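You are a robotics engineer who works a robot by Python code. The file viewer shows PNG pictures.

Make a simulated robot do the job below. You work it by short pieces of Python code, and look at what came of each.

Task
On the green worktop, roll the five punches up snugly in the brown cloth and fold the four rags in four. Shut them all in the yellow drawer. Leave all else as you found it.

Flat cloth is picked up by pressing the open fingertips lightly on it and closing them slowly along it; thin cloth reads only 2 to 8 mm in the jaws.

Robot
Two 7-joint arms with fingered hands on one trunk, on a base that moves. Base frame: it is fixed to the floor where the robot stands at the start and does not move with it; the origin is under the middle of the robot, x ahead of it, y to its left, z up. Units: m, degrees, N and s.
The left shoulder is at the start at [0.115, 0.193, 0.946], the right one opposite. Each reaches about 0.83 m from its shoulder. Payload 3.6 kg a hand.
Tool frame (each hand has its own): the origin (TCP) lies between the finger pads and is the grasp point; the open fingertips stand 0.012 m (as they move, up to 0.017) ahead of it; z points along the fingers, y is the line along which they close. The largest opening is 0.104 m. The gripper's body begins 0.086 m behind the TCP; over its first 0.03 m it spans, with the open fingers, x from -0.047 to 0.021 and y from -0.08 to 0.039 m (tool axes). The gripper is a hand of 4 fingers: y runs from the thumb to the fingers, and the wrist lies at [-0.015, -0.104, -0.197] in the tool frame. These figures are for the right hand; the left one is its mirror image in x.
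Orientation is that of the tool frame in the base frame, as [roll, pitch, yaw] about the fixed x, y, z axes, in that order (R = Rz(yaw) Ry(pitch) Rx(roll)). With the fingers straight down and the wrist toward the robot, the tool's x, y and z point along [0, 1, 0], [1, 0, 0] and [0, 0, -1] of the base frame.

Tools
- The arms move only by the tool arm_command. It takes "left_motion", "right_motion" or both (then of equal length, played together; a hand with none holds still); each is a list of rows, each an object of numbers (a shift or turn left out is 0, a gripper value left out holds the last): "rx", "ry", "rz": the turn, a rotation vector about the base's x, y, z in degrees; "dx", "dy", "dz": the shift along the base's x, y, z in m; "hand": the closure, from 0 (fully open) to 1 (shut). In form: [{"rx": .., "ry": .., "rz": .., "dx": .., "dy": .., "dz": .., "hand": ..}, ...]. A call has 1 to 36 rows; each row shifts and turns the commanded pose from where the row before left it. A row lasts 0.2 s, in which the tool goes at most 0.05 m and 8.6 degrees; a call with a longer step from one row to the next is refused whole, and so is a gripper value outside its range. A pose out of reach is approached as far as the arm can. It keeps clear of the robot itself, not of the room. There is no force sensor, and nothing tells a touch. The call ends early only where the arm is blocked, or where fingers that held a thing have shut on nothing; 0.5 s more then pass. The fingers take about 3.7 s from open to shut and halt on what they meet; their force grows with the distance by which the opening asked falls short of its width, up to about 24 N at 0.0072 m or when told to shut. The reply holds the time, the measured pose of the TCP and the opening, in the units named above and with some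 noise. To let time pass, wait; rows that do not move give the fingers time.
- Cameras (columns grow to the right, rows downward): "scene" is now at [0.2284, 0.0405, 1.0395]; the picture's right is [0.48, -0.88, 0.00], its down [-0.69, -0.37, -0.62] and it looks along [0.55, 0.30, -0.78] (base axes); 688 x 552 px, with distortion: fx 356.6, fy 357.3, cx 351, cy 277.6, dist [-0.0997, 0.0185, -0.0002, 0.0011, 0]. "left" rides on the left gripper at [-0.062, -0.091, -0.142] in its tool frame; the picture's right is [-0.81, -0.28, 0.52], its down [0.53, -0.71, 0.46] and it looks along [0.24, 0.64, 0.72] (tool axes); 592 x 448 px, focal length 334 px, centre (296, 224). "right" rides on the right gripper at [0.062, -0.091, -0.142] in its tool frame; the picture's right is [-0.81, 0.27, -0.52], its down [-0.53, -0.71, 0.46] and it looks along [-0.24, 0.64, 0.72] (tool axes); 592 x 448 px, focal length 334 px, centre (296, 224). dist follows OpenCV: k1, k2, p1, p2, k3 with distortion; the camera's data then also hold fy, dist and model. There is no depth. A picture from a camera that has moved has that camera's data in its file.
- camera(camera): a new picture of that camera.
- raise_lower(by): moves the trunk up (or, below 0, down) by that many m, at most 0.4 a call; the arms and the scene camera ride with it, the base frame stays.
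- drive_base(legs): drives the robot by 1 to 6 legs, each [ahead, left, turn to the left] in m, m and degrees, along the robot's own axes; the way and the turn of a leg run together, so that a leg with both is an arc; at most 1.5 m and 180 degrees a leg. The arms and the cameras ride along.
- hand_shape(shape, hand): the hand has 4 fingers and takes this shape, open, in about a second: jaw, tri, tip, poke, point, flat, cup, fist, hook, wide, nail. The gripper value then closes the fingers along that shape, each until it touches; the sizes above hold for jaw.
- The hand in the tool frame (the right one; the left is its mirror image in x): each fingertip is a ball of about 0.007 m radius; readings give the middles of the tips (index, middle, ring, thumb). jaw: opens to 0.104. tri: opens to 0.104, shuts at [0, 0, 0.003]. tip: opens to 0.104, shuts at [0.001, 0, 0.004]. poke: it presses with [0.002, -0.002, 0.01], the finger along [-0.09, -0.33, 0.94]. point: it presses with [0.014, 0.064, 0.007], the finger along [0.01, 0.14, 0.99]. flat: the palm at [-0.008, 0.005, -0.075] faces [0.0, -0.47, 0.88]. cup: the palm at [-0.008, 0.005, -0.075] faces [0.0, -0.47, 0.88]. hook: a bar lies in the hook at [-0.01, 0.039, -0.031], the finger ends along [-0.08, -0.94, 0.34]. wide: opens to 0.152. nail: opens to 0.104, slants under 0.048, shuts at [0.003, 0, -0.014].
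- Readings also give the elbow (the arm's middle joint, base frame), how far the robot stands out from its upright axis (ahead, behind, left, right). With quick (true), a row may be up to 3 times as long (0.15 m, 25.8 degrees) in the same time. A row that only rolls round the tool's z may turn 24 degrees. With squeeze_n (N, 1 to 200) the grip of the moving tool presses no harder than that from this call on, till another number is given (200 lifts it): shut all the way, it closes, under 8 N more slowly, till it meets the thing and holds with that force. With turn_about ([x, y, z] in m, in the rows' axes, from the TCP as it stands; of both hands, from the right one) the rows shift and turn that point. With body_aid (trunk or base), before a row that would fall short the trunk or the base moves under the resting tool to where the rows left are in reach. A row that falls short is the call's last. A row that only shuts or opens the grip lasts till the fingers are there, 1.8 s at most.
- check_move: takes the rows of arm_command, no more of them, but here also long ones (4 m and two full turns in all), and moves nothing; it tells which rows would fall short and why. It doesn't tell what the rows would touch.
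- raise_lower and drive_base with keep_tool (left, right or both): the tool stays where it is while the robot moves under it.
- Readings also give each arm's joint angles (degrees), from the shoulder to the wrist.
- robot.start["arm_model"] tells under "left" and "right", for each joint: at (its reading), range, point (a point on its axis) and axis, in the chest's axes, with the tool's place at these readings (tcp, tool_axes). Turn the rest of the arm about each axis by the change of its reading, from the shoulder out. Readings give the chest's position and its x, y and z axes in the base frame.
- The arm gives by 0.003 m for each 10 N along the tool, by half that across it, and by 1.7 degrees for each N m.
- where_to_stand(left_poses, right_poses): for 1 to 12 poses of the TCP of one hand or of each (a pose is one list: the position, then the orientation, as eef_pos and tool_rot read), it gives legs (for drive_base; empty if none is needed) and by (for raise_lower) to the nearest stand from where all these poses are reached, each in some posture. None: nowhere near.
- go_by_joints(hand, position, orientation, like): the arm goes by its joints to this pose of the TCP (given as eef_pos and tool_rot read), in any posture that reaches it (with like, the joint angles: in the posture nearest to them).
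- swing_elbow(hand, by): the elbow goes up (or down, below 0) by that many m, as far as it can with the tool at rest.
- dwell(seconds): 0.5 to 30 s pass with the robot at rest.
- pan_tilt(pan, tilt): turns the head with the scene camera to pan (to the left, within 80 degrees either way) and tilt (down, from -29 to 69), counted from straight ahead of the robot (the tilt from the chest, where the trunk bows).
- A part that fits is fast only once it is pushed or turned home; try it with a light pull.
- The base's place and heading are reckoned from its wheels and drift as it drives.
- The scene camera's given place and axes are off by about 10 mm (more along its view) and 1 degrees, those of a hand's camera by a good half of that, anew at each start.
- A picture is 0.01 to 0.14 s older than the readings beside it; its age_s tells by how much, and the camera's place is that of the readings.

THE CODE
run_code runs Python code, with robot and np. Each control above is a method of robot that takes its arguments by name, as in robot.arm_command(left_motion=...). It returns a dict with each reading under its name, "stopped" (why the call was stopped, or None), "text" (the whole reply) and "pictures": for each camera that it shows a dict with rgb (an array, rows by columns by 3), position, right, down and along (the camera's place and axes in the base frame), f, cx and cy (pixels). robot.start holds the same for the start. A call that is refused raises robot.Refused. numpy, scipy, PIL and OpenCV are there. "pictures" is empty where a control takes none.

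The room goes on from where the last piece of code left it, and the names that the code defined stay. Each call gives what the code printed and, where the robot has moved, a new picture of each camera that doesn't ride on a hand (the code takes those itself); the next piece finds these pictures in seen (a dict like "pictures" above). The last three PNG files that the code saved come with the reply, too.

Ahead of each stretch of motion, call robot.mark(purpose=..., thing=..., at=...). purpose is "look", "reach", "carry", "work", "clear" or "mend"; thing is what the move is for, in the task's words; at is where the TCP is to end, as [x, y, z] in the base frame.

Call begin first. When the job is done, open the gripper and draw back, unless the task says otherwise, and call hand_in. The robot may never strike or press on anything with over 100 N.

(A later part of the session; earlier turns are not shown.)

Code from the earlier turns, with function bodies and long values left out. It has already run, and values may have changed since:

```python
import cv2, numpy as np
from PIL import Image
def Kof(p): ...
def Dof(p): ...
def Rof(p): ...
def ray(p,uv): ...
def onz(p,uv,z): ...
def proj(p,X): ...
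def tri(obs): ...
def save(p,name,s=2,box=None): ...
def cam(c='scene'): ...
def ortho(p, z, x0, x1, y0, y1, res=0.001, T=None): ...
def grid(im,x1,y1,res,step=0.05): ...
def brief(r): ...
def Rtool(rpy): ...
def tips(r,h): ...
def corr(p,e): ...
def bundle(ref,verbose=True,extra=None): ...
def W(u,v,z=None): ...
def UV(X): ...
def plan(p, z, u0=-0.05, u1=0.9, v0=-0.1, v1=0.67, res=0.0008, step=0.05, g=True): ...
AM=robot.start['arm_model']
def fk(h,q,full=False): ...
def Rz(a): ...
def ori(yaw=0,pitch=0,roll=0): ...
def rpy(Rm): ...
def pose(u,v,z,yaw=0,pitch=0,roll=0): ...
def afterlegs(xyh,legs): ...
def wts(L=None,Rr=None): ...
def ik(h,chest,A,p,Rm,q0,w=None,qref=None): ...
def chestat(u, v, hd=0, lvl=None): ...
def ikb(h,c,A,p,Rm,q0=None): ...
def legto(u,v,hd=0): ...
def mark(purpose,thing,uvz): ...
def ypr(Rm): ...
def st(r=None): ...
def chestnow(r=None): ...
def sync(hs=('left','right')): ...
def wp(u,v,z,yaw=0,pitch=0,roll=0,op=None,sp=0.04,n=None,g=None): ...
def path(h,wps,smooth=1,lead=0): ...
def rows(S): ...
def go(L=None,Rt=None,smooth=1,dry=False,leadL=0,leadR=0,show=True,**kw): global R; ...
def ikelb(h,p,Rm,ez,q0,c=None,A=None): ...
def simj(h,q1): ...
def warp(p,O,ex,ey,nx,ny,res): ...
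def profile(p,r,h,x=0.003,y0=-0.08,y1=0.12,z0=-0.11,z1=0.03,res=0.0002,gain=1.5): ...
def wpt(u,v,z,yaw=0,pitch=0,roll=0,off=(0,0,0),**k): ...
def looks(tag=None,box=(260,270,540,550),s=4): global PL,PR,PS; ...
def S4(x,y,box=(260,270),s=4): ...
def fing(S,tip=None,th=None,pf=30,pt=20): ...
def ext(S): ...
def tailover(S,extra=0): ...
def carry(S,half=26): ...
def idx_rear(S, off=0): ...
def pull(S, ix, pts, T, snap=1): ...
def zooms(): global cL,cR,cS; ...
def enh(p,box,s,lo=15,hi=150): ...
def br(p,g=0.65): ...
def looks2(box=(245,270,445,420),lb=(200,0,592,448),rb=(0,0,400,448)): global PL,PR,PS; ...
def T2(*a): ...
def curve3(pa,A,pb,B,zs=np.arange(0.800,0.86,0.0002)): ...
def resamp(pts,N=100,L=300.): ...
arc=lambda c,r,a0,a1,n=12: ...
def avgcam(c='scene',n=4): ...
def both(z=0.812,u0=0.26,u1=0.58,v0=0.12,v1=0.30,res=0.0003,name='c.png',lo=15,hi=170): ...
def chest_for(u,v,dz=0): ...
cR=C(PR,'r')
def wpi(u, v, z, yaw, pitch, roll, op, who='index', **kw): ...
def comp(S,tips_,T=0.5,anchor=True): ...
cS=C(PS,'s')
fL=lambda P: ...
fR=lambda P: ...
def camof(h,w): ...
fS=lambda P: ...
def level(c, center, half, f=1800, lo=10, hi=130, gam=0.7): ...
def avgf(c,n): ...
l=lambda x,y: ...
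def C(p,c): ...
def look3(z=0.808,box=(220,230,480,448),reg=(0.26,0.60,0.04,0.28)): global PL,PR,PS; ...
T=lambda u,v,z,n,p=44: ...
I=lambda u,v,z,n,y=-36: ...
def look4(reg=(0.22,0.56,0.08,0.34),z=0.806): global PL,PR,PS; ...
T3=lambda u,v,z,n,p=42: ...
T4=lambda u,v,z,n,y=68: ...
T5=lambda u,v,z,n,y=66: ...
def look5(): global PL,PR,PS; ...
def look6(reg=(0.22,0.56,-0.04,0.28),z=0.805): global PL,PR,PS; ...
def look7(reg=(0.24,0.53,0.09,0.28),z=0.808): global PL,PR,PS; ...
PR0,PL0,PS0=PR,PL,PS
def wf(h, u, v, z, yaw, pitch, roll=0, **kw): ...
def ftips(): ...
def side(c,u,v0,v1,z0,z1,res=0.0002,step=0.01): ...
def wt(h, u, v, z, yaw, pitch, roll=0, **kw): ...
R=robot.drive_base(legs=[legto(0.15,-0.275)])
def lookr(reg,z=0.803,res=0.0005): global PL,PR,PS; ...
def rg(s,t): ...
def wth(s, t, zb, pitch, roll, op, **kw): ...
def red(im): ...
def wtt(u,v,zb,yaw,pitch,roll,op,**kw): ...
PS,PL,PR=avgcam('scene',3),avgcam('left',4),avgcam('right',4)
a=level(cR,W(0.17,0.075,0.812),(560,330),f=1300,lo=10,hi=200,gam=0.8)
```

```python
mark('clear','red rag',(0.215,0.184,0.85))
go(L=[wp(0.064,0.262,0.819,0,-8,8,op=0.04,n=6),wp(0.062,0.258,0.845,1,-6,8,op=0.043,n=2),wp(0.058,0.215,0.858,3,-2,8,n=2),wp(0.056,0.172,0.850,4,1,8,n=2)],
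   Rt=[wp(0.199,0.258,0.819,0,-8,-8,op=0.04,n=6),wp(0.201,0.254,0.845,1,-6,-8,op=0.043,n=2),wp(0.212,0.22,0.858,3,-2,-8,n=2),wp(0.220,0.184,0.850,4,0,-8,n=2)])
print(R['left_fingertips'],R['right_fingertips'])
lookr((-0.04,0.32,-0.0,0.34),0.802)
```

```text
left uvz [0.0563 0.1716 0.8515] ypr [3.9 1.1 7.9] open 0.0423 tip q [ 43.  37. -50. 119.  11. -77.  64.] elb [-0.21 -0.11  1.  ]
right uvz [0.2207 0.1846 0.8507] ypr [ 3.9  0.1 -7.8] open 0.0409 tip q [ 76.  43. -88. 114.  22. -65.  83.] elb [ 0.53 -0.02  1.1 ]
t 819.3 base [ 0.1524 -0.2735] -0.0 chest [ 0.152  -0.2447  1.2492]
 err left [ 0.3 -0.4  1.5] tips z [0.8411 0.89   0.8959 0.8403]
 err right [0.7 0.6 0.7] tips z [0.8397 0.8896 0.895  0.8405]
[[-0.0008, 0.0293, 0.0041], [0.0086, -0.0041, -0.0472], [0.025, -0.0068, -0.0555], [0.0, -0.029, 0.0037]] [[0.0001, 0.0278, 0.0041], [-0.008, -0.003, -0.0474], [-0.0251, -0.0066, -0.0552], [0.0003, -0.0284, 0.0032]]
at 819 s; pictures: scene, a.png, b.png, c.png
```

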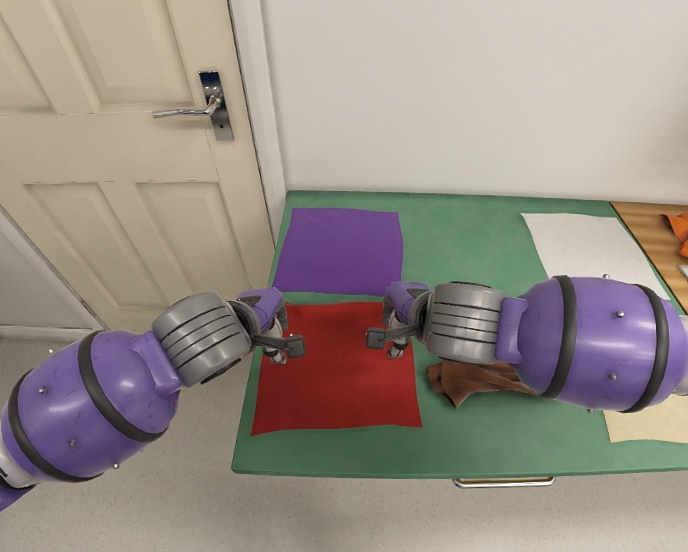

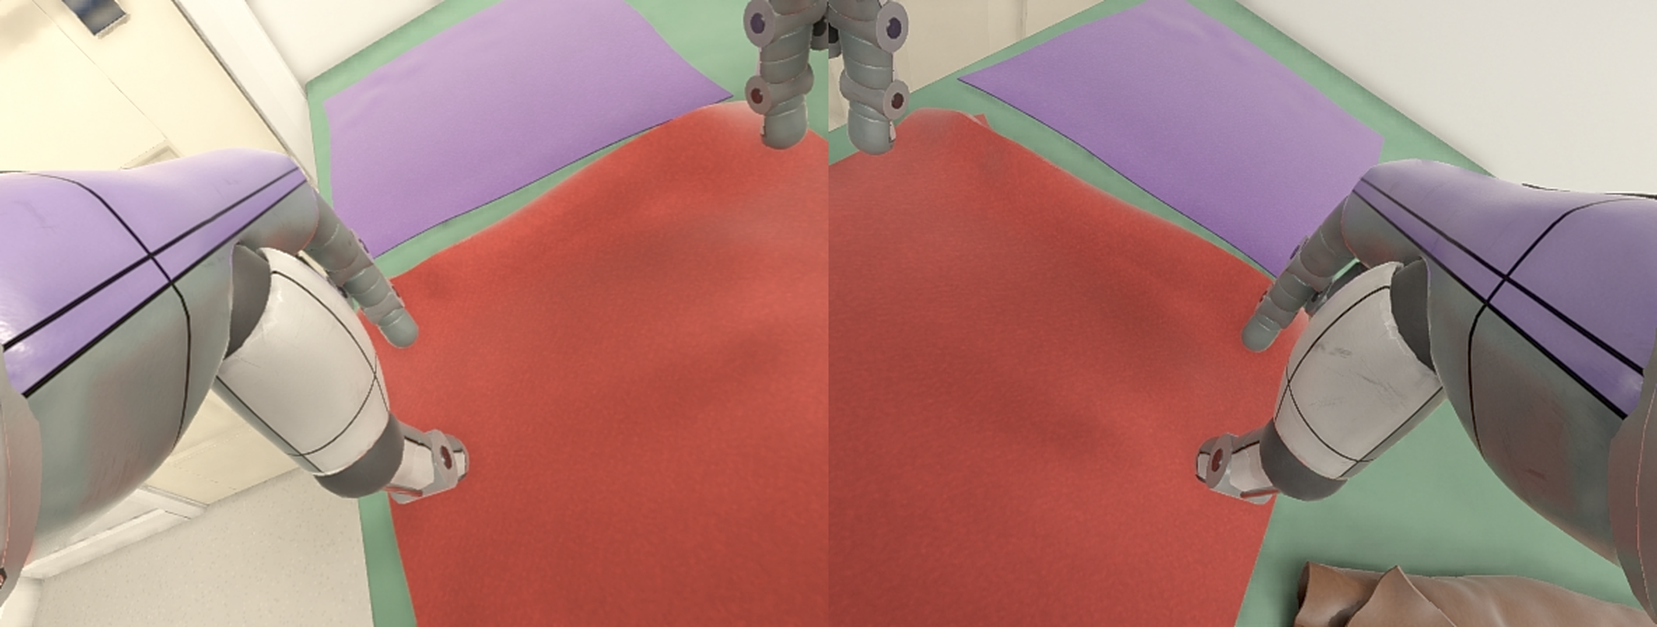

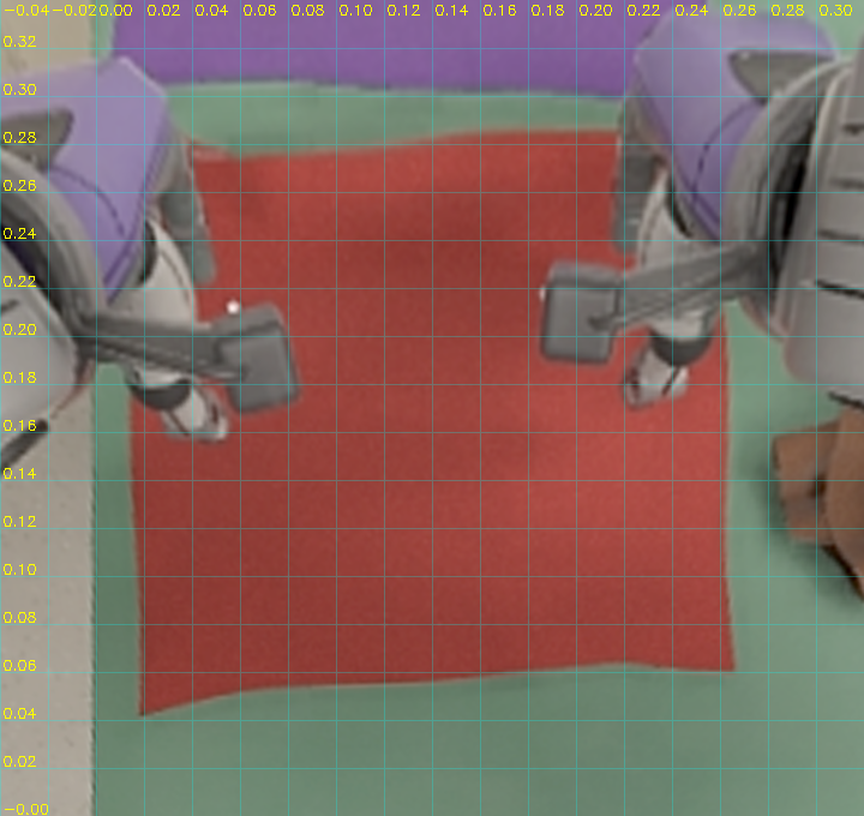

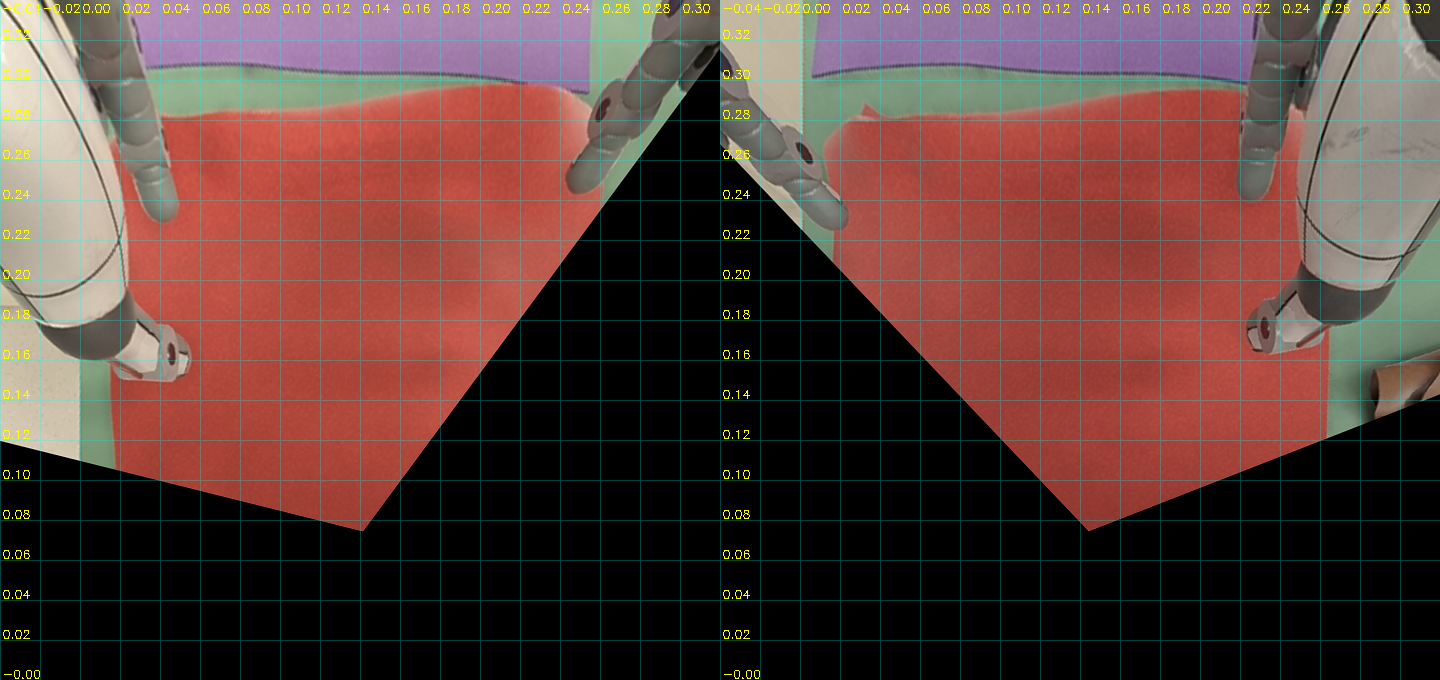

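```python
print(np.array(AM['left']['range']).tolist())
for bv in (-0.2735,-0.34,-0.40):
    c,A=chest_for(0.1524,bv)
    for h,u,ro in (('left',0.056,8),('right',0.218,-8)):
        for v,z,pi in ((0.18,0.811,0),(0.2,0.92,5),(0.04,0.82,20),(0.04,0.82,35),(0.06,0.92,-5),(0.19,0.82,-30)):
            w=wp(u,v,z,2,pi,ro);q,e,pts=ikb(h,c,A,w['p'],w['R']);print(bv,h,v,z,pi,round(e,1),np.round(q),np.round(UV(pts[3]),2))
```

```text
[[-66.0, 170.0], [-23.0, 147.0], [-147.0, 147.0], [2.0, 144.0], [-164.0, 164.0], [-115.0, 115.0], [-172.0, 172.0]]
-0.2735 left 0.18 0.811 0 0.0 [ 43.  36. -52. 111.  11. -69.  63.] [-0.21 -0.11  1.  ]
-0.2735 left 0.2 0.92 5 0.0 [ 66.  45. -67. 123.  21. -77.  76.] [-0.24 -0.05  1.08]
-0.2735 left 0.04 0.82 20 0.0 [ -4.  33. -39. 132. -39. -53.  68.] [-0.2  -0.32  0.99]
-0.2735 left 0.04 0.82 35 0.0 [ -4.  36. -46. 123. -71. -50.  94.] [-0.21 -0.32  0.99]
-0.2735 left 0.06 0.92 -5 10.9 [ 62.  50. -71. 142.  27. -91.  85.] [-0.26 -0.07  1.08]
-0.2735 left 0.19 0.82 -30 0.0 [ 77.  35. -78.  89.  61. -72.  60.] [-0.2  0.   1.1]
-0.2735 right 0.18 0.811 0 0.0 [ 45.  33. -55. 110.  12. -69.  62.] [ 0.5 -0.1  1. ]
-0.2735 right 0.2 0.92 5 0.0 [ 68.  41. -68. 121.  22. -77.  74.] [ 0.53 -0.03  1.08]
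-0.2735 right 0.04 0.82 20 0.0 [ -1.  31. -42. 130. -38. -53.  64.] [ 0.49 -0.31  0.98]
-0.2735 right 0.04 0.82 35 0.0 [ -2.  34. -49. 123. -70. -48.  91.] [ 0.5  -0.31  0.98]
-0.2735 right 0.06 0.92 -5 3.5 [ 102.   44. -113.  142.   30.  -79.  110.] [0.54 0.01 1.19]
-0.2735 right 0.19 0.82 -30 0.0 [ 78.  31. -80.  87.  61. -72.  58.] [0.48 0.02 1.09]
-0.34 left 0.18 0.811 0 0.0 [ 53.  32. -55.  97.  18. -64.  59.] [-0.19 -0.13  1.02]
-0.34 left 0.2 0.92 5 0.0 [ 70.  39. -64. 108.  26. -71.  68.] [-0.22 -0.09  1.08]
-0.34 left 0.04 0.82 20 0.0 [  7.  29. -36. 125. -27. -53.  60.] [-0.18 -0.34  0.96]
-0.34 left 0.04 0.82 35 0.0 [  2.  29. -38. 119. -59. -41.  83.] [-0.18 -0.36  0.97]
-0.34 left 0.06 0.92 -5 0.0 [ 76.  50. -78. 132.  32. -82.  86.] [-0.26 -0.11  1.12]
-0.34 left 0.19 0.82 -30 0.0 [ 80.  26. -75.  68.  64. -71.  47.] [-0.15 -0.04  1.1 ]
-0.34 right 0.18 0.811 0 0.0 [ 55.  29. -57.  96.  18. -63.  58.] [ 0.48 -0.12  1.02]
-0.34 right 0.2 0.92 5 0.0 [ 71.  36. -65. 107.  26. -70.  66.] [ 0.51 -0.08  1.08]
-0.34 right 0.04 0.82 20 0.0 [ 10.  28. -40. 124. -26. -53.  58.] [ 0.47 -0.32  0.96]
-0.34 right 0.04 0.82 35 0.0 [  4.  28. -41. 118. -58. -41.  81.] [ 0.47 -0.35  0.96]
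-0.34 right 0.06 0.92 -5 0.0 [ 78.  45. -81. 131.  33. -82.  85.] [ 0.55 -0.09  1.12]
-0.34 right 0.19 0.82 -30 0.0 [ 81.  21. -76.  65.  64. -71.  45.] [ 0.43 -0.03  1.1 ]
-0.4 left 0.18 0.811 0 0.0 [ 61.  27. -56.  82.  23. -58.  54.] [-0.16 -0.15  1.03]
-0.4 left 0.2 0.92 5 0.0 [ 73.  33. -62.  93.  29. -66.  60.] [-0.19 -0.12  1.09]
-0.4 left 0.04 0.82 20 0.0 [ 18.  28. -36. 117. -19. -53.  58.] [-0.17 -0.34  0.96]
-0.4 left 0.04 0.82 35 0.0 [ 11.  26. -36. 112. -49. -39.  76.] [-0.16 -0.38  0.95]
-0.4 left 0.06 0.92 -5 0.0 [ 78.  46. -76. 120.  37. -77.  79.] [-0.25 -0.15  1.12]
-0.4 left 0.19 0.82 -30 0.0 [ 84.  12. -69.  38.  65. -69.  30.] [-0.08 -0.07  1.11]
-0.4 right 0.18 0.811 0 0.0 [ 62.  24. -58.  80.  24. -57.  52.] [ 0.45 -0.14  1.03]
-0.4 right 0.2 0.92 5 0.0 [ 74.  30. -63.  91.  30. -65.  57.] [ 0.48 -0.12  1.08]
-0.4 right 0.04 0.82 20 0.0 [ 21.  27. -40. 116. -19. -53.  57.] [ 0.47 -0.33  0.96]
-0.4 right 0.04 0.82 35 0.0 [ 13.  25. -39. 111. -48. -38.  75.] [ 0.46 -0.37  0.95]
-0.4 right 0.06 0.92 -5 0.0 [ 80.  42. -78. 118.  37. -77.  77.] [ 0.53 -0.13  1.12]
-0.4 right 0.19 0.82 -30 0.0 [ 85.   7. -69.  33.  65. -68.  26.] [ 0.35 -0.07  1.11]
at 819 s; pictures: none, as the robot has not moved
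```

```python
mark('reach','red rag',(0.218,0.187,0.8112))
go(L=[wp(0.056,0.177,0.822,4,0.6,8,op=0.043,n=2),wp(0.056,0.177,0.8112,4,0.6,8,n=2),wp(0.056,0.177,0.8112,4,0.6,8,n=1)],
   Rt=[wp(0.218,0.187,0.822,4,0.6,-8,op=0.043,n=2),wp(0.218,0.187,0.8112,4,0.6,-8,n=2),wp(0.218,0.187,0.8112,4,0.6,-8,n=1)])
ftips()
go(L=[wp(0.056,0.177,0.8112,4,0.6,8,g=1,n=11),wp(0.056,0.177,0.8120,4,0.6,8,g=1,n=2)],
   Rt=[wp(0.218,0.187,0.8112,4,0.6,-8,g=1,n=11),wp(0.218,0.187,0.8120,4,0.6,-8,g=1,n=2)],smooth=0,squeeze_n=7)
ftips()
PS0=avgcam('scene',1)
assert R['left_opening']>0.003 and R['right_opening']>0.003
mark('work','red rag',(0.222,0.045,0.82))
go(L=[wp(0.056,0.178,0.835,4,1,8,n=2),wp(0.057,0.19,0.89,2,3,8,n=3),wp(0.058,0.198,0.922,1,6,8,n=2)],
   Rt=[wp(0.218,0.187,0.835,4,1,-8,n=2),wp(0.2185,0.195,0.89,2,3,-8,n=3),wp(0.220,0.200,0.922,1,6,-8,n=2)],squeeze_n=7)
PS,PL,PR=avgcam('scene',1),avgcam('left',1),avgcam('right',1);zooms()
save(np.hstack([br(PL)['rgb'],br(PR)['rgb']]),'a.png',1.4)
save(plan(br(C(PS0,'s')),0.802,-0.04,0.32,0,0.34,res=0.0005,step=0.02),'b.png',1.2)
save(br(PS),'c.png',3,(200,220,480,480))
```

```text
left uvz [0.0565 0.1766 0.8127] ypr [3.9 0.4 7.9] open 0.0423 tip q [ 41.  35. -51. 112.   9. -71.  64.] elb [-0.2  -0.12  1.  ]
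right uvz [0.2182 0.188  0.8124] ypr [ 3.9  0.5 -7.8] open 0.0412 tip q [ 72.  40. -88. 108.  17. -61.  84.] elb [ 0.52 -0.02  1.08]
t 820.5 base [ 0.1524 -0.2735] -0.0 chest [ 0.1521 -0.2448  1.2493]
 err left [ 0.5 -0.4  1.5] tips z [0.802  0.8512 0.8572 0.8018]
 err right [0.2 1.  1.2] tips z [0.8016 0.8512 0.8566 0.802 ]
left [[0.0559, 0.206, 0.809], [0.0419, 0.1712, 0.8582], [0.0247, 0.1673, 0.8642], [0.059, 0.1477, 0.8088]]
right [[0.2157, 0.2157, 0.8086], [0.2328, 0.1856, 0.8582], [0.251, 0.1832, 0.8636], [0.2195, 0.1597, 0.809]]
STOPPED: stopped in row 11 (left hand): the held thing left the tool; the commanded pose is now the measured one
left uvz [0.0567 0.1764 0.8133] ypr [3.9 0.4 7.9] open 0.0 tip q [ 41.  35. -51. 112.   9. -71.  64.] elb [-0.2  -0.12  1.  ]
right uvz [0.2183 0.1877 0.8119] ypr [ 3.9  0.5 -7.8] open 0.0078 tip q [ 72.  40. -88. 108.  17. -61.  84.] elb [ 0.52 -0.02  1.08]
t 824.8 base [ 0.1524 -0.2735] -0.0 chest [ 0.1521 -0.2448  1.2492]
Traceback (most recent call last):
  File "code293", line 5, in <module>
    go(L=[wp(0.056,0.177,0.8112,4,0.6,8,g=1,n=11),wp(0.056,0.177,0.8120,4,0.6,8,g=1,n=2)],
    ~~^^^^^^^^^^^^^^^^^^^^^^^^^^^^^^^^^^^^^^^^^^^^^^^^^^^^^^^^^^^^^^^^^^^^^^^^^^^^^^^^^^^^
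  File "code14", line 51, in go
    st();sync(list(S));raise RuntimeError('stopped: '+str(R['stopped']))
                       ^^^^^^^^^^^^^^^^^^^^^^^^^^^^^^^^^^^^^^^^^^^^^^^^^
RuntimeError: stopped: stopped in row 11 (left hand): the held thing left the tool; the commanded pose is now the measured one
at 825 s; pictures: scene
```

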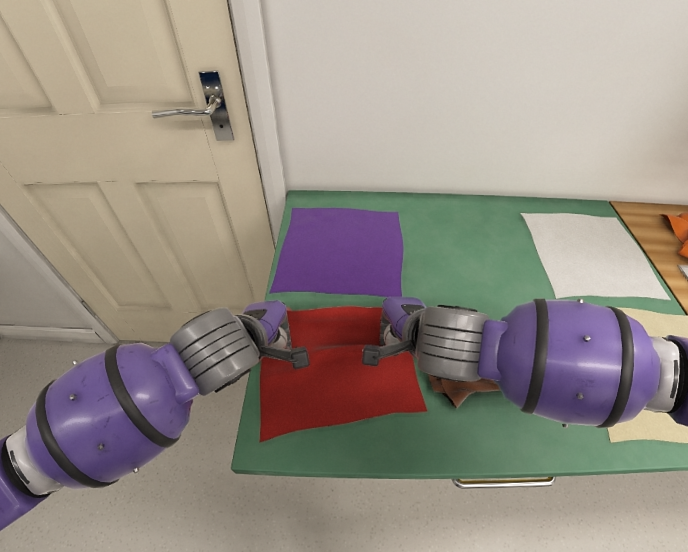

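```python
print(R['left_fingertips'],R['right_fingertips']);ftips()
lookr((-0.04,0.32,-0.0,0.34),0.802)
```

```text
[[-0.0017, 0.0063, 0.0055], [0.0086, -0.0041, -0.0472], [0.0256, -0.0073, -0.0549], [0.0004, -0.0054, 0.0038]] [[0.0019, 0.0069, 0.0023], [-0.0077, -0.0016, -0.059], [-0.0248, -0.0045, -0.0652], [0.001, -0.007, 0.0022]]
left [[0.0587, 0.1829, 0.8081], [0.042, 0.171, 0.8588], [0.0244, 0.1666, 0.8641], [0.0572, 0.1711, 0.8094]]
right [[0.2157, 0.1944, 0.8099], [0.2341, 0.1866, 0.8693], [0.252, 0.1849, 0.8731], [0.2175, 0.1806, 0.8098]]
at 825 s; pictures: a.png, b.png, c.png
```

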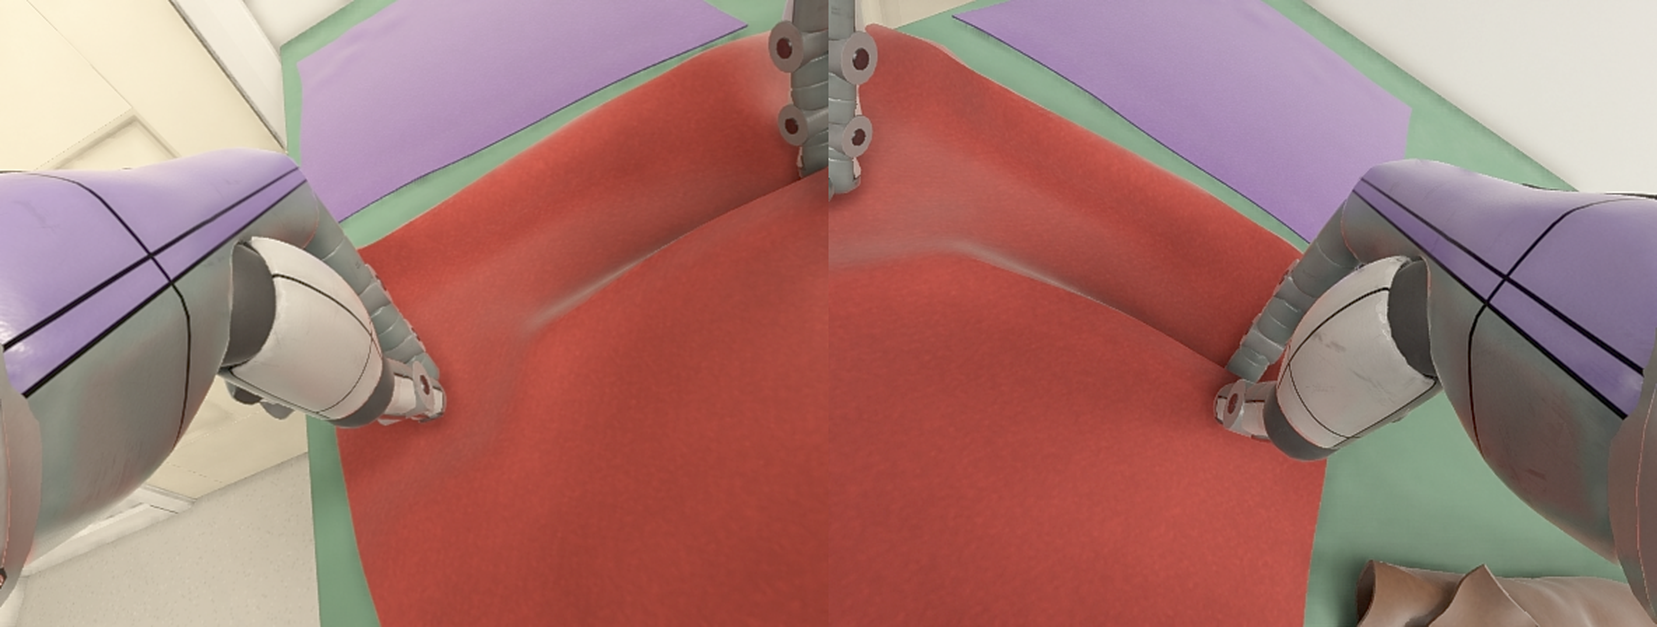

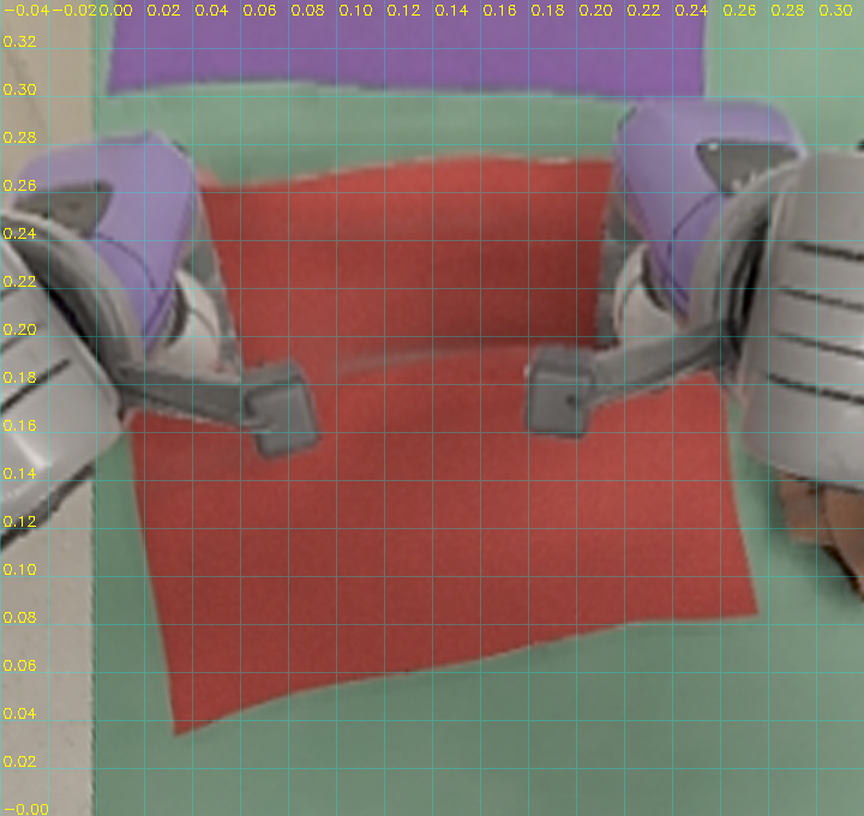

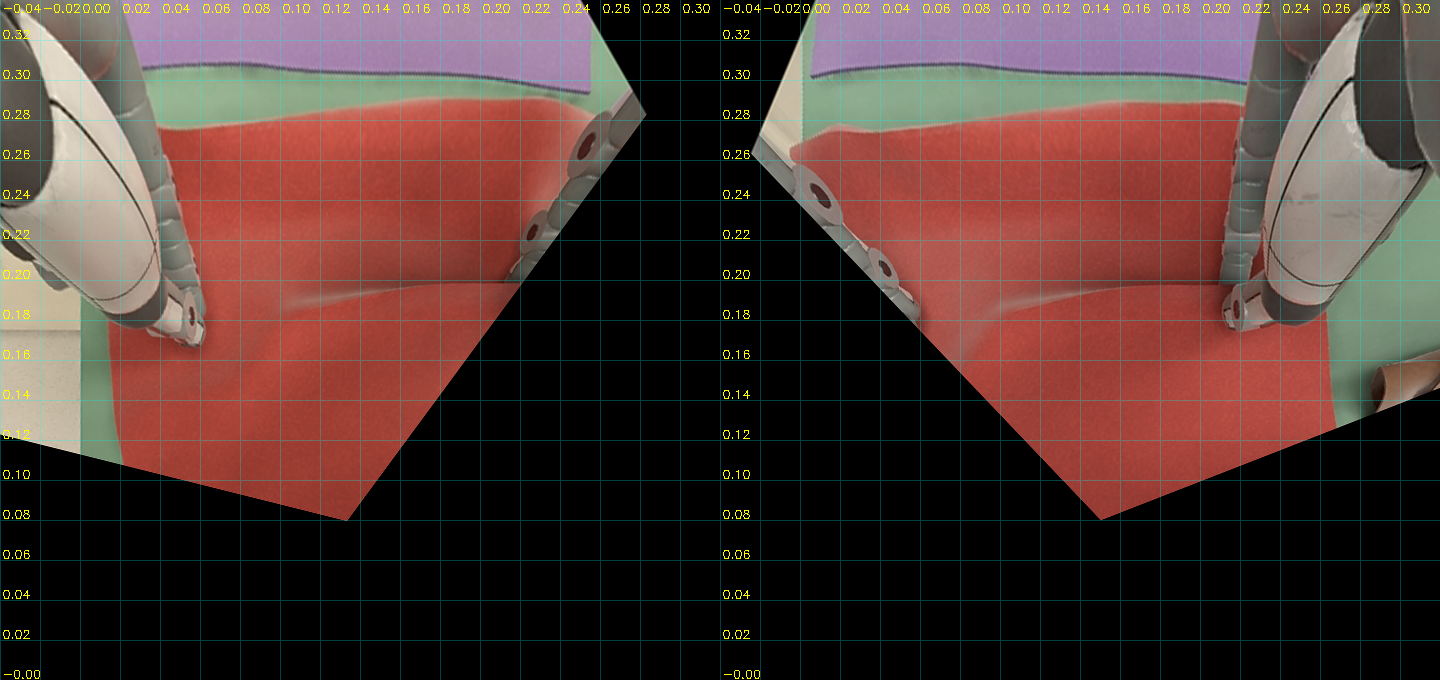

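```python
mark('mend','red rag',(0.056,0.173,0.8105))
go(L=[wp(0.056,0.175,0.823,5,1,8,op=0.012,n=2),wp(0.056,0.173,0.823,6,1.2,8,op=0.054,n=7),wp(0.056,0.173,0.8098,6,1.2,8,n=3),wp(0.056,0.173,0.8098,6,1.2,8,n=1)],
   Rt=[wp(0.2175,0.187,0.822,4,0.6,-8,g=1,n=4)],smooth=0,squeeze_n=7)
ftips()
go(L=[wp(0.056,0.173,0.8098,6,1.2,8,op=0.02,n=9)],smooth=0,squeeze_n=7)
ftips()
PS,PL,PR=avgcam('scene',1),avgcam('left',1),avgcam('right',1);zooms()
save(np.hstack([br(PL)['rgb'],br(PR)['rgb']]),'a.png',1.4)
save(plan(br(cS),0.802,-0.04,0.32,0,0.34,res=0.0005,step=0.02),'b.png',1.2)
```

```text
left uvz [0.0563 0.1733 0.8132] ypr [5.9 1.3 8. ] open 0.0519 tip q [ 39.  34. -50. 113.   6. -72.  66.] elb [-0.2  -0.12  0.99]
right uvz [0.2171 0.1868 0.8221] ypr [ 3.9  0.5 -7.8] open 0.0078 tip q [ 73.  41. -88. 110.  18. -62.  84.] elb [ 0.53 -0.02  1.09]
t 827.8 base [ 0.1524 -0.2735] -0.0 chest [ 0.152  -0.2452  1.2493]
 err left [0.3 0.3 3.4] tips z [0.8025 0.8516 0.8568 0.8025]
 err right [-0.4 -0.2  0.1] tips z [0.8131 0.8725 0.8763 0.813 ]
left [[0.0528, 0.2077, 0.8095], [0.0418, 0.1667, 0.8586], [0.0243, 0.1616, 0.8638], [0.0597, 0.1389, 0.8095]]
right [[0.2145, 0.1935, 0.8201], [0.2329, 0.1858, 0.8795], [0.2508, 0.1841, 0.8833], [0.2163, 0.1797, 0.82]]
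left uvz [0.0565 0.1732 0.8113] ypr [5.9 1.4 8. ] open 0.0165 tip q [ 39.  34. -50. 113.   6. -72.  66.] elb [-0.2  -0.12  0.99]
right uvz [0.2172 0.187  0.8221] ypr [ 3.9  0.4 -7.8] open 0.0075 tip q [ 73.  41. -88. 110.  18. -62.  84.] elb [ 0.53 -0.02  1.09]
t 831.2 base [ 0.1524 -0.2735] -0.0 chest [ 0.1521 -0.2448  1.2492]
 err left [0.5 0.2 1.5] tips z [0.8015 0.8594 0.8648 0.8039]
left [[0.0573, 0.1844, 0.8085], [0.0391, 0.167, 0.8664], [0.0246, 0.1636, 0.8718], [0.0592, 0.1621, 0.8109]]
right [[0.2145, 0.1937, 0.8201], [0.2329, 0.1861, 0.8795], [0.2509, 0.1844, 0.8833], [0.2176, 0.1795, 0.8213]]
at 834 s; pictures: scene, a.png, b.png
```

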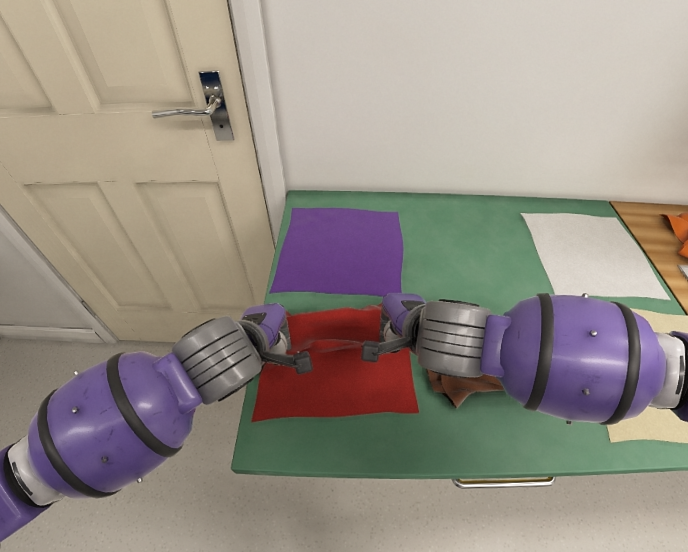

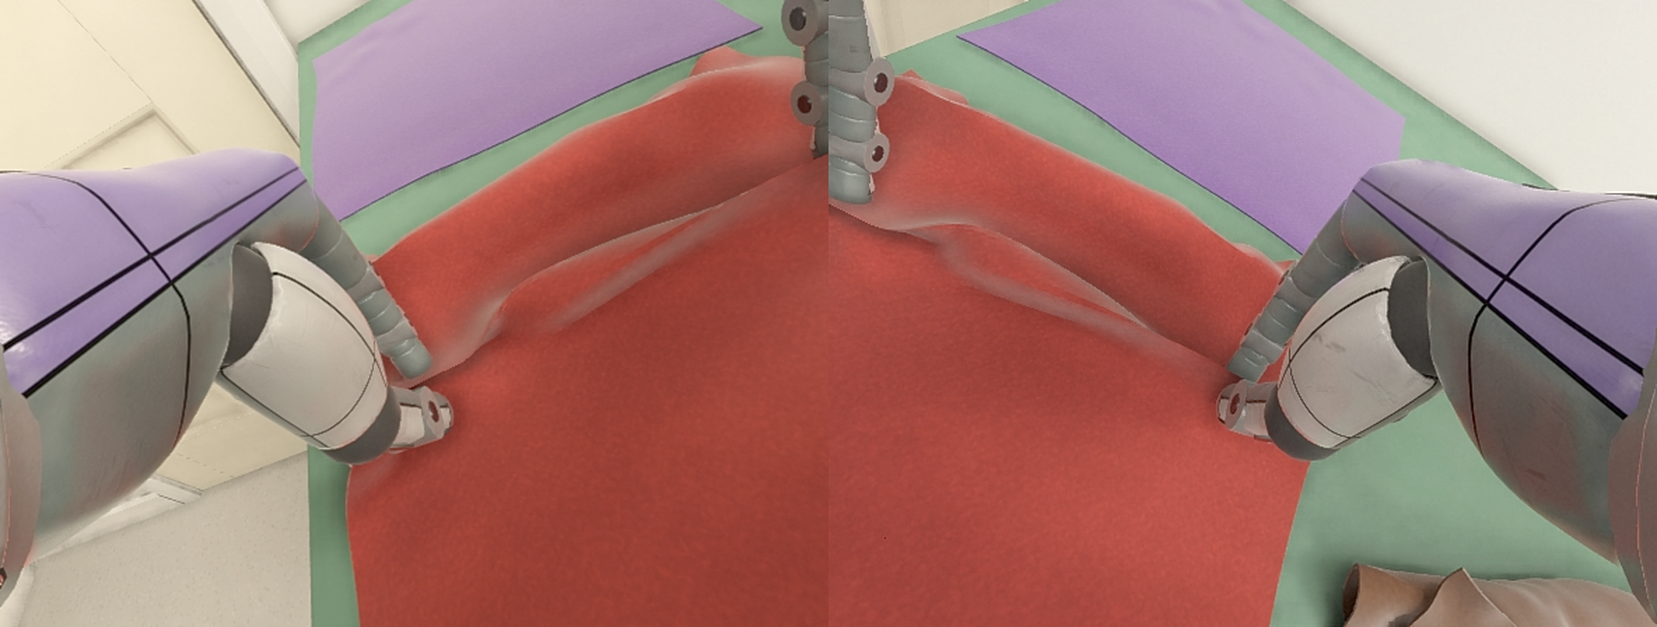

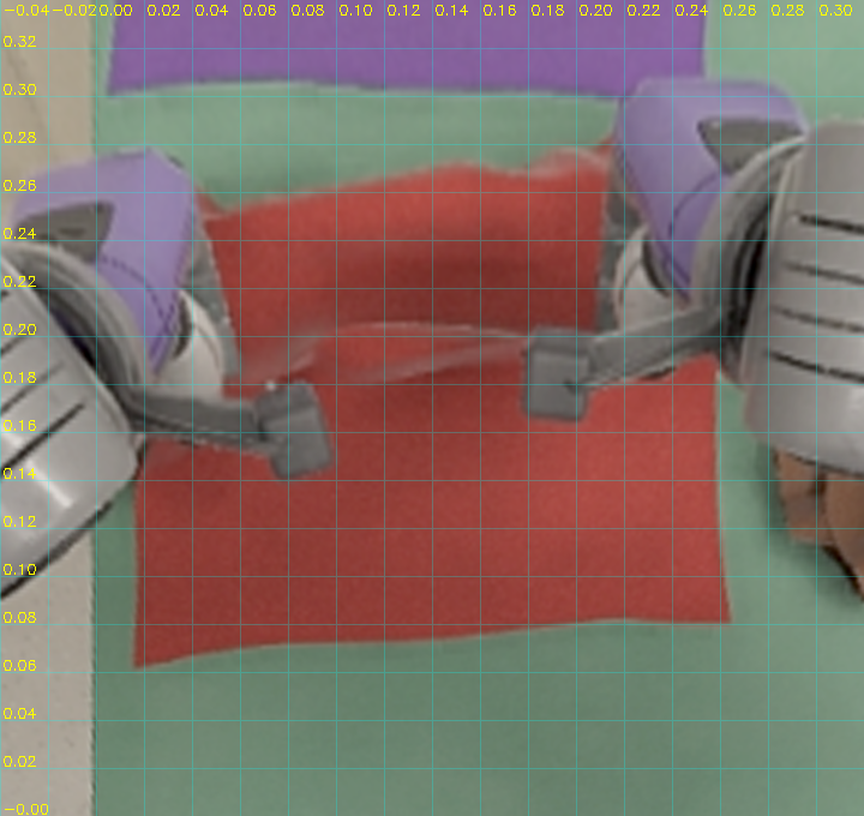

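```python
go(L=[wp(0.056,0.173,0.8098,6,1.2,8,g=1,n=4),wp(0.056,0.173,0.8110,6,1.2,8,g=1,n=2)],smooth=0,squeeze_n=7)
ftips()
assert R['left_opening']>0.003 and R['right_opening']>0.003
mark('work','red rag',(0.222,0.045,0.82))
go(L=[wp(0.056,0.176,0.835,5,1,8,n=2),wp(0.057,0.19,0.89,2,3,8,n=3),wp(0.058,0.198,0.922,1,6,8,n=2)],
   Rt=[wp(0.2175,0.187,0.837,4,1,-8,n=2),wp(0.2185,0.195,0.89,2,3,-8,n=3),wp(0.2195,0.200,0.922,1,6,-8,n=2)],squeeze_n=7)
PS,PL,PR=avgcam('scene',1),avgcam('left',1),avgcam('right',1);zooms()
save(np.hstack([br(PL)['rgb'],br(PR)['rgb']]),'a.png',1.4)
save(br(PS),'c.png',3,(200,220,480,480))
```

```text
left uvz [0.0567 0.1733 0.8121] ypr [5.9 1.5 8. ] open 0.0064 tip q [ 39.  34. -50. 113.   6. -72.  66.] elb [-0.2  -0.12  0.99]
right uvz [0.2172 0.187  0.8221] ypr [ 3.9  0.4 -7.8] open 0.0075 tip q [ 73.  41. -88. 110.  18. -62.  84.] elb [ 0.53 -0.02  1.09]
t 836.4 base [ 0.1524 -0.2735] -0.0 chest [ 0.1521 -0.2448  1.2492]
 err left [0.7 0.3 1.1] tips z [0.8025 0.8619 0.8669 0.8029]
left [[0.0576, 0.1793, 0.8095], [0.0411, 0.1685, 0.8689], [0.0232, 0.1633, 0.8739], [0.0586, 0.1646, 0.8099]]
right [[0.2145, 0.1937, 0.8201], [0.2329, 0.1861, 0.8795], [0.2509, 0.1844, 0.8833], [0.2176, 0.1795, 0.8213]]
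left uvz [0.0583 0.198  0.9227] ypr [1.  6.  8.2] open 0.0064 tip q [ 49.  37. -46. 124.  16. -81.  60.] elb [-0.21 -0.08  1.02]
right uvz [0.2191 0.1997 0.9218] ypr [ 1.1  5.7 -8.2] open 0.0075 tip q [ 80.  44. -83. 122.  23. -74.  85.] elb [ 0.54 -0.01  1.12]
t 838.4 base [ 0.1524 -0.2735] -0.0 chest [ 0.1521 -0.2444  1.2491]
 err left [0.3 0.  0.7] tips z [0.9136 0.972  0.9771 0.9128]
 err right [-0.4 -0.3 -0.2] tips z [0.9135 0.9716 0.975  0.9133]
at 841 s; pictures: scene, a.png, c.png
```

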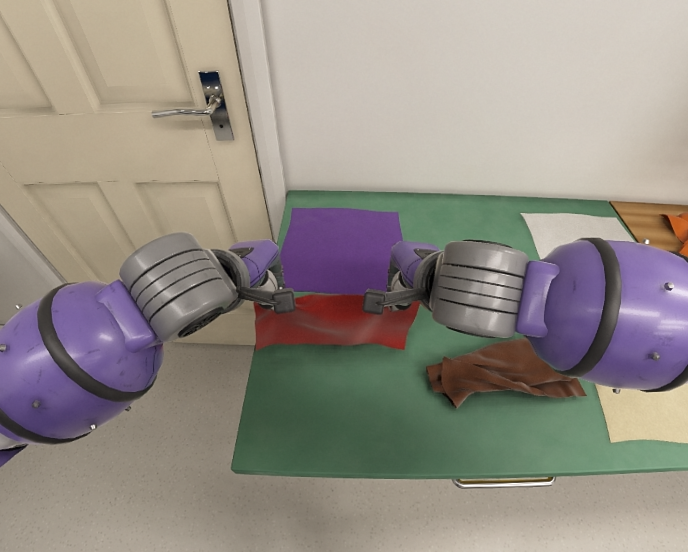

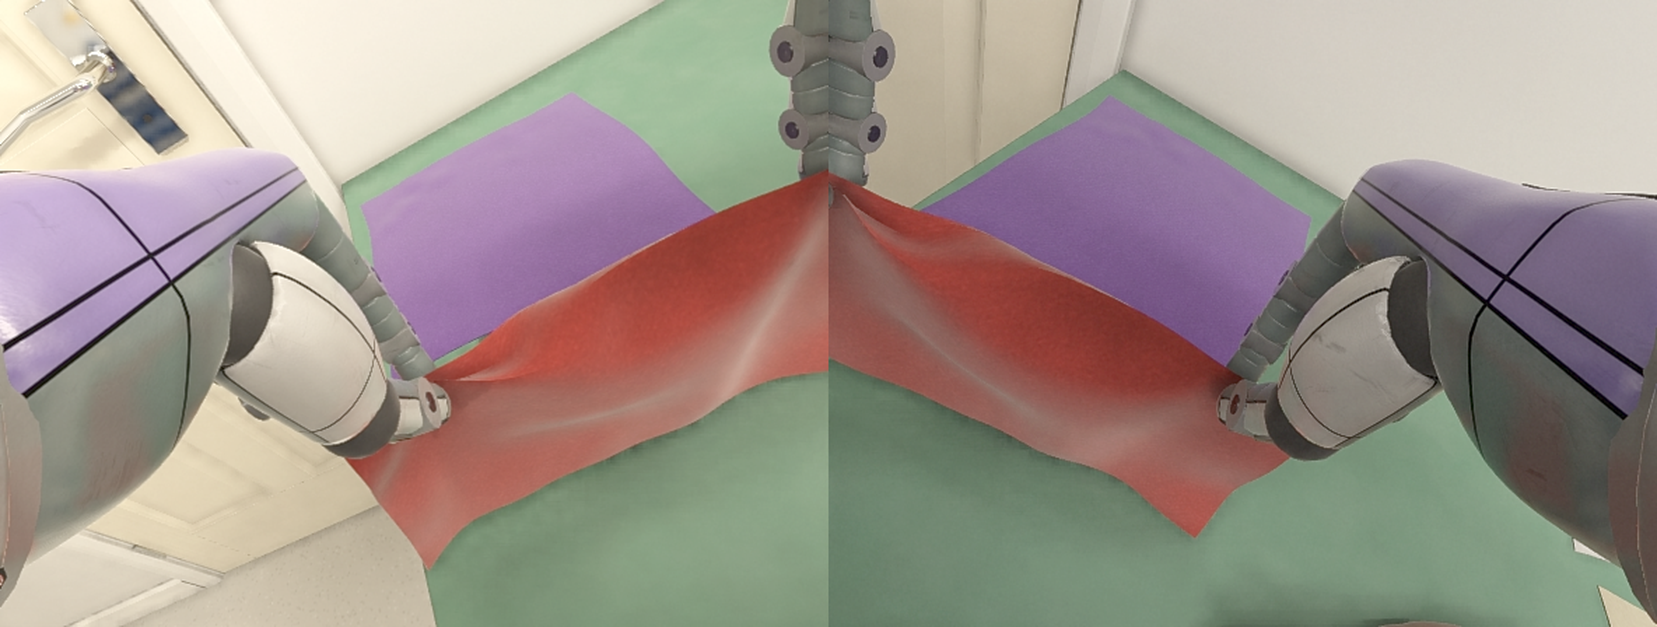

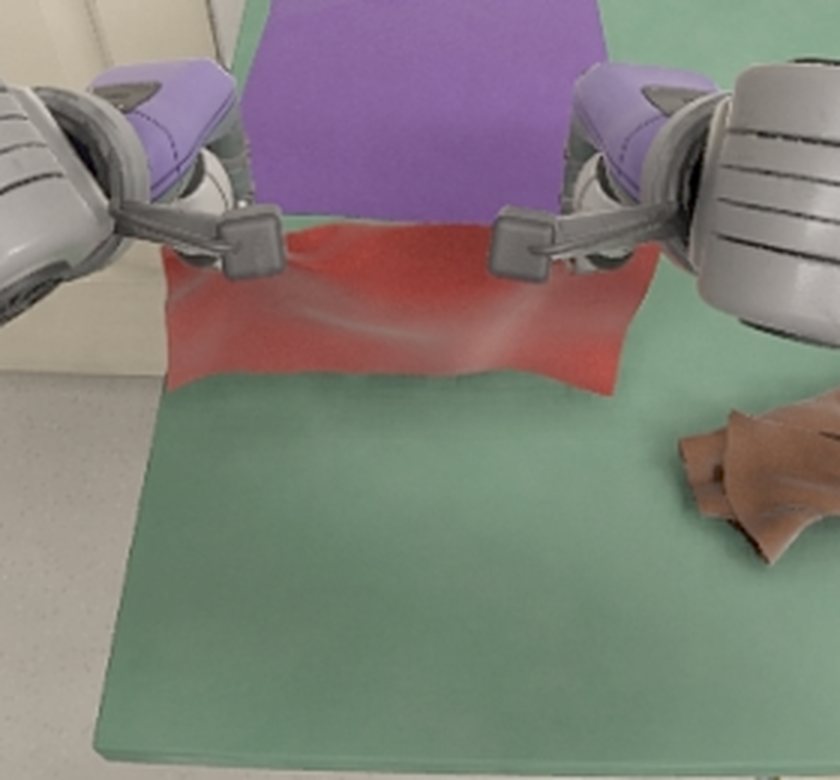

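```python
def two(pts,uL,uR,ro=8,yaw=0,du=0):
    return dict(L=[wp(uL+(p[4] if len(p)>4 else 0),p[0],p[1],yaw,p[2],ro,n=p[3]) for p in pts],Rt=[wp(uR+(p[4] if len(p)>4 else 0),p[0],p[1],yaw,p[2],-ro,n=p[3]) for p in pts])
go(**two([(0.178,0.912,20,2),(0.135,0.888,28,3),(0.085,0.85,35,3),(0.045,0.824,38,3),(0.035,0.819,38,2)],0.0575,0.2195),squeeze_n=7)
lookr((-0.04,0.32,-0.04,0.24),0.804)
```

```text
left uvz [0.0578 0.0343 0.819 ] ypr [-0.2 37.9  8. ] open 0.0061 tip q [  4.  43. -58. 121. -75. -57. 103.] elb [-0.23 -0.28  1.  ]
right uvz [0.2195 0.0349 0.8187] ypr [ 0.1 37.8 -8.1] open 0.0075 tip q [  45.   42. -106.  120.  -62.  -88.  112.] elb [ 0.53 -0.13  1.01]
t 848.0 base [ 0.1524 -0.2735] -0.0 chest [ 0.1521 -0.2448  1.2494]
 err left [ 0.3 -0.7  0. ] tips z [0.8134 0.8558 0.8587 0.805 ]
 err right [-0.  -0.1 -0.3] tips z [0.8143 0.856  0.8572 0.8061]
at 849 s; pictures: scene, a.png, b.png, c.png
```

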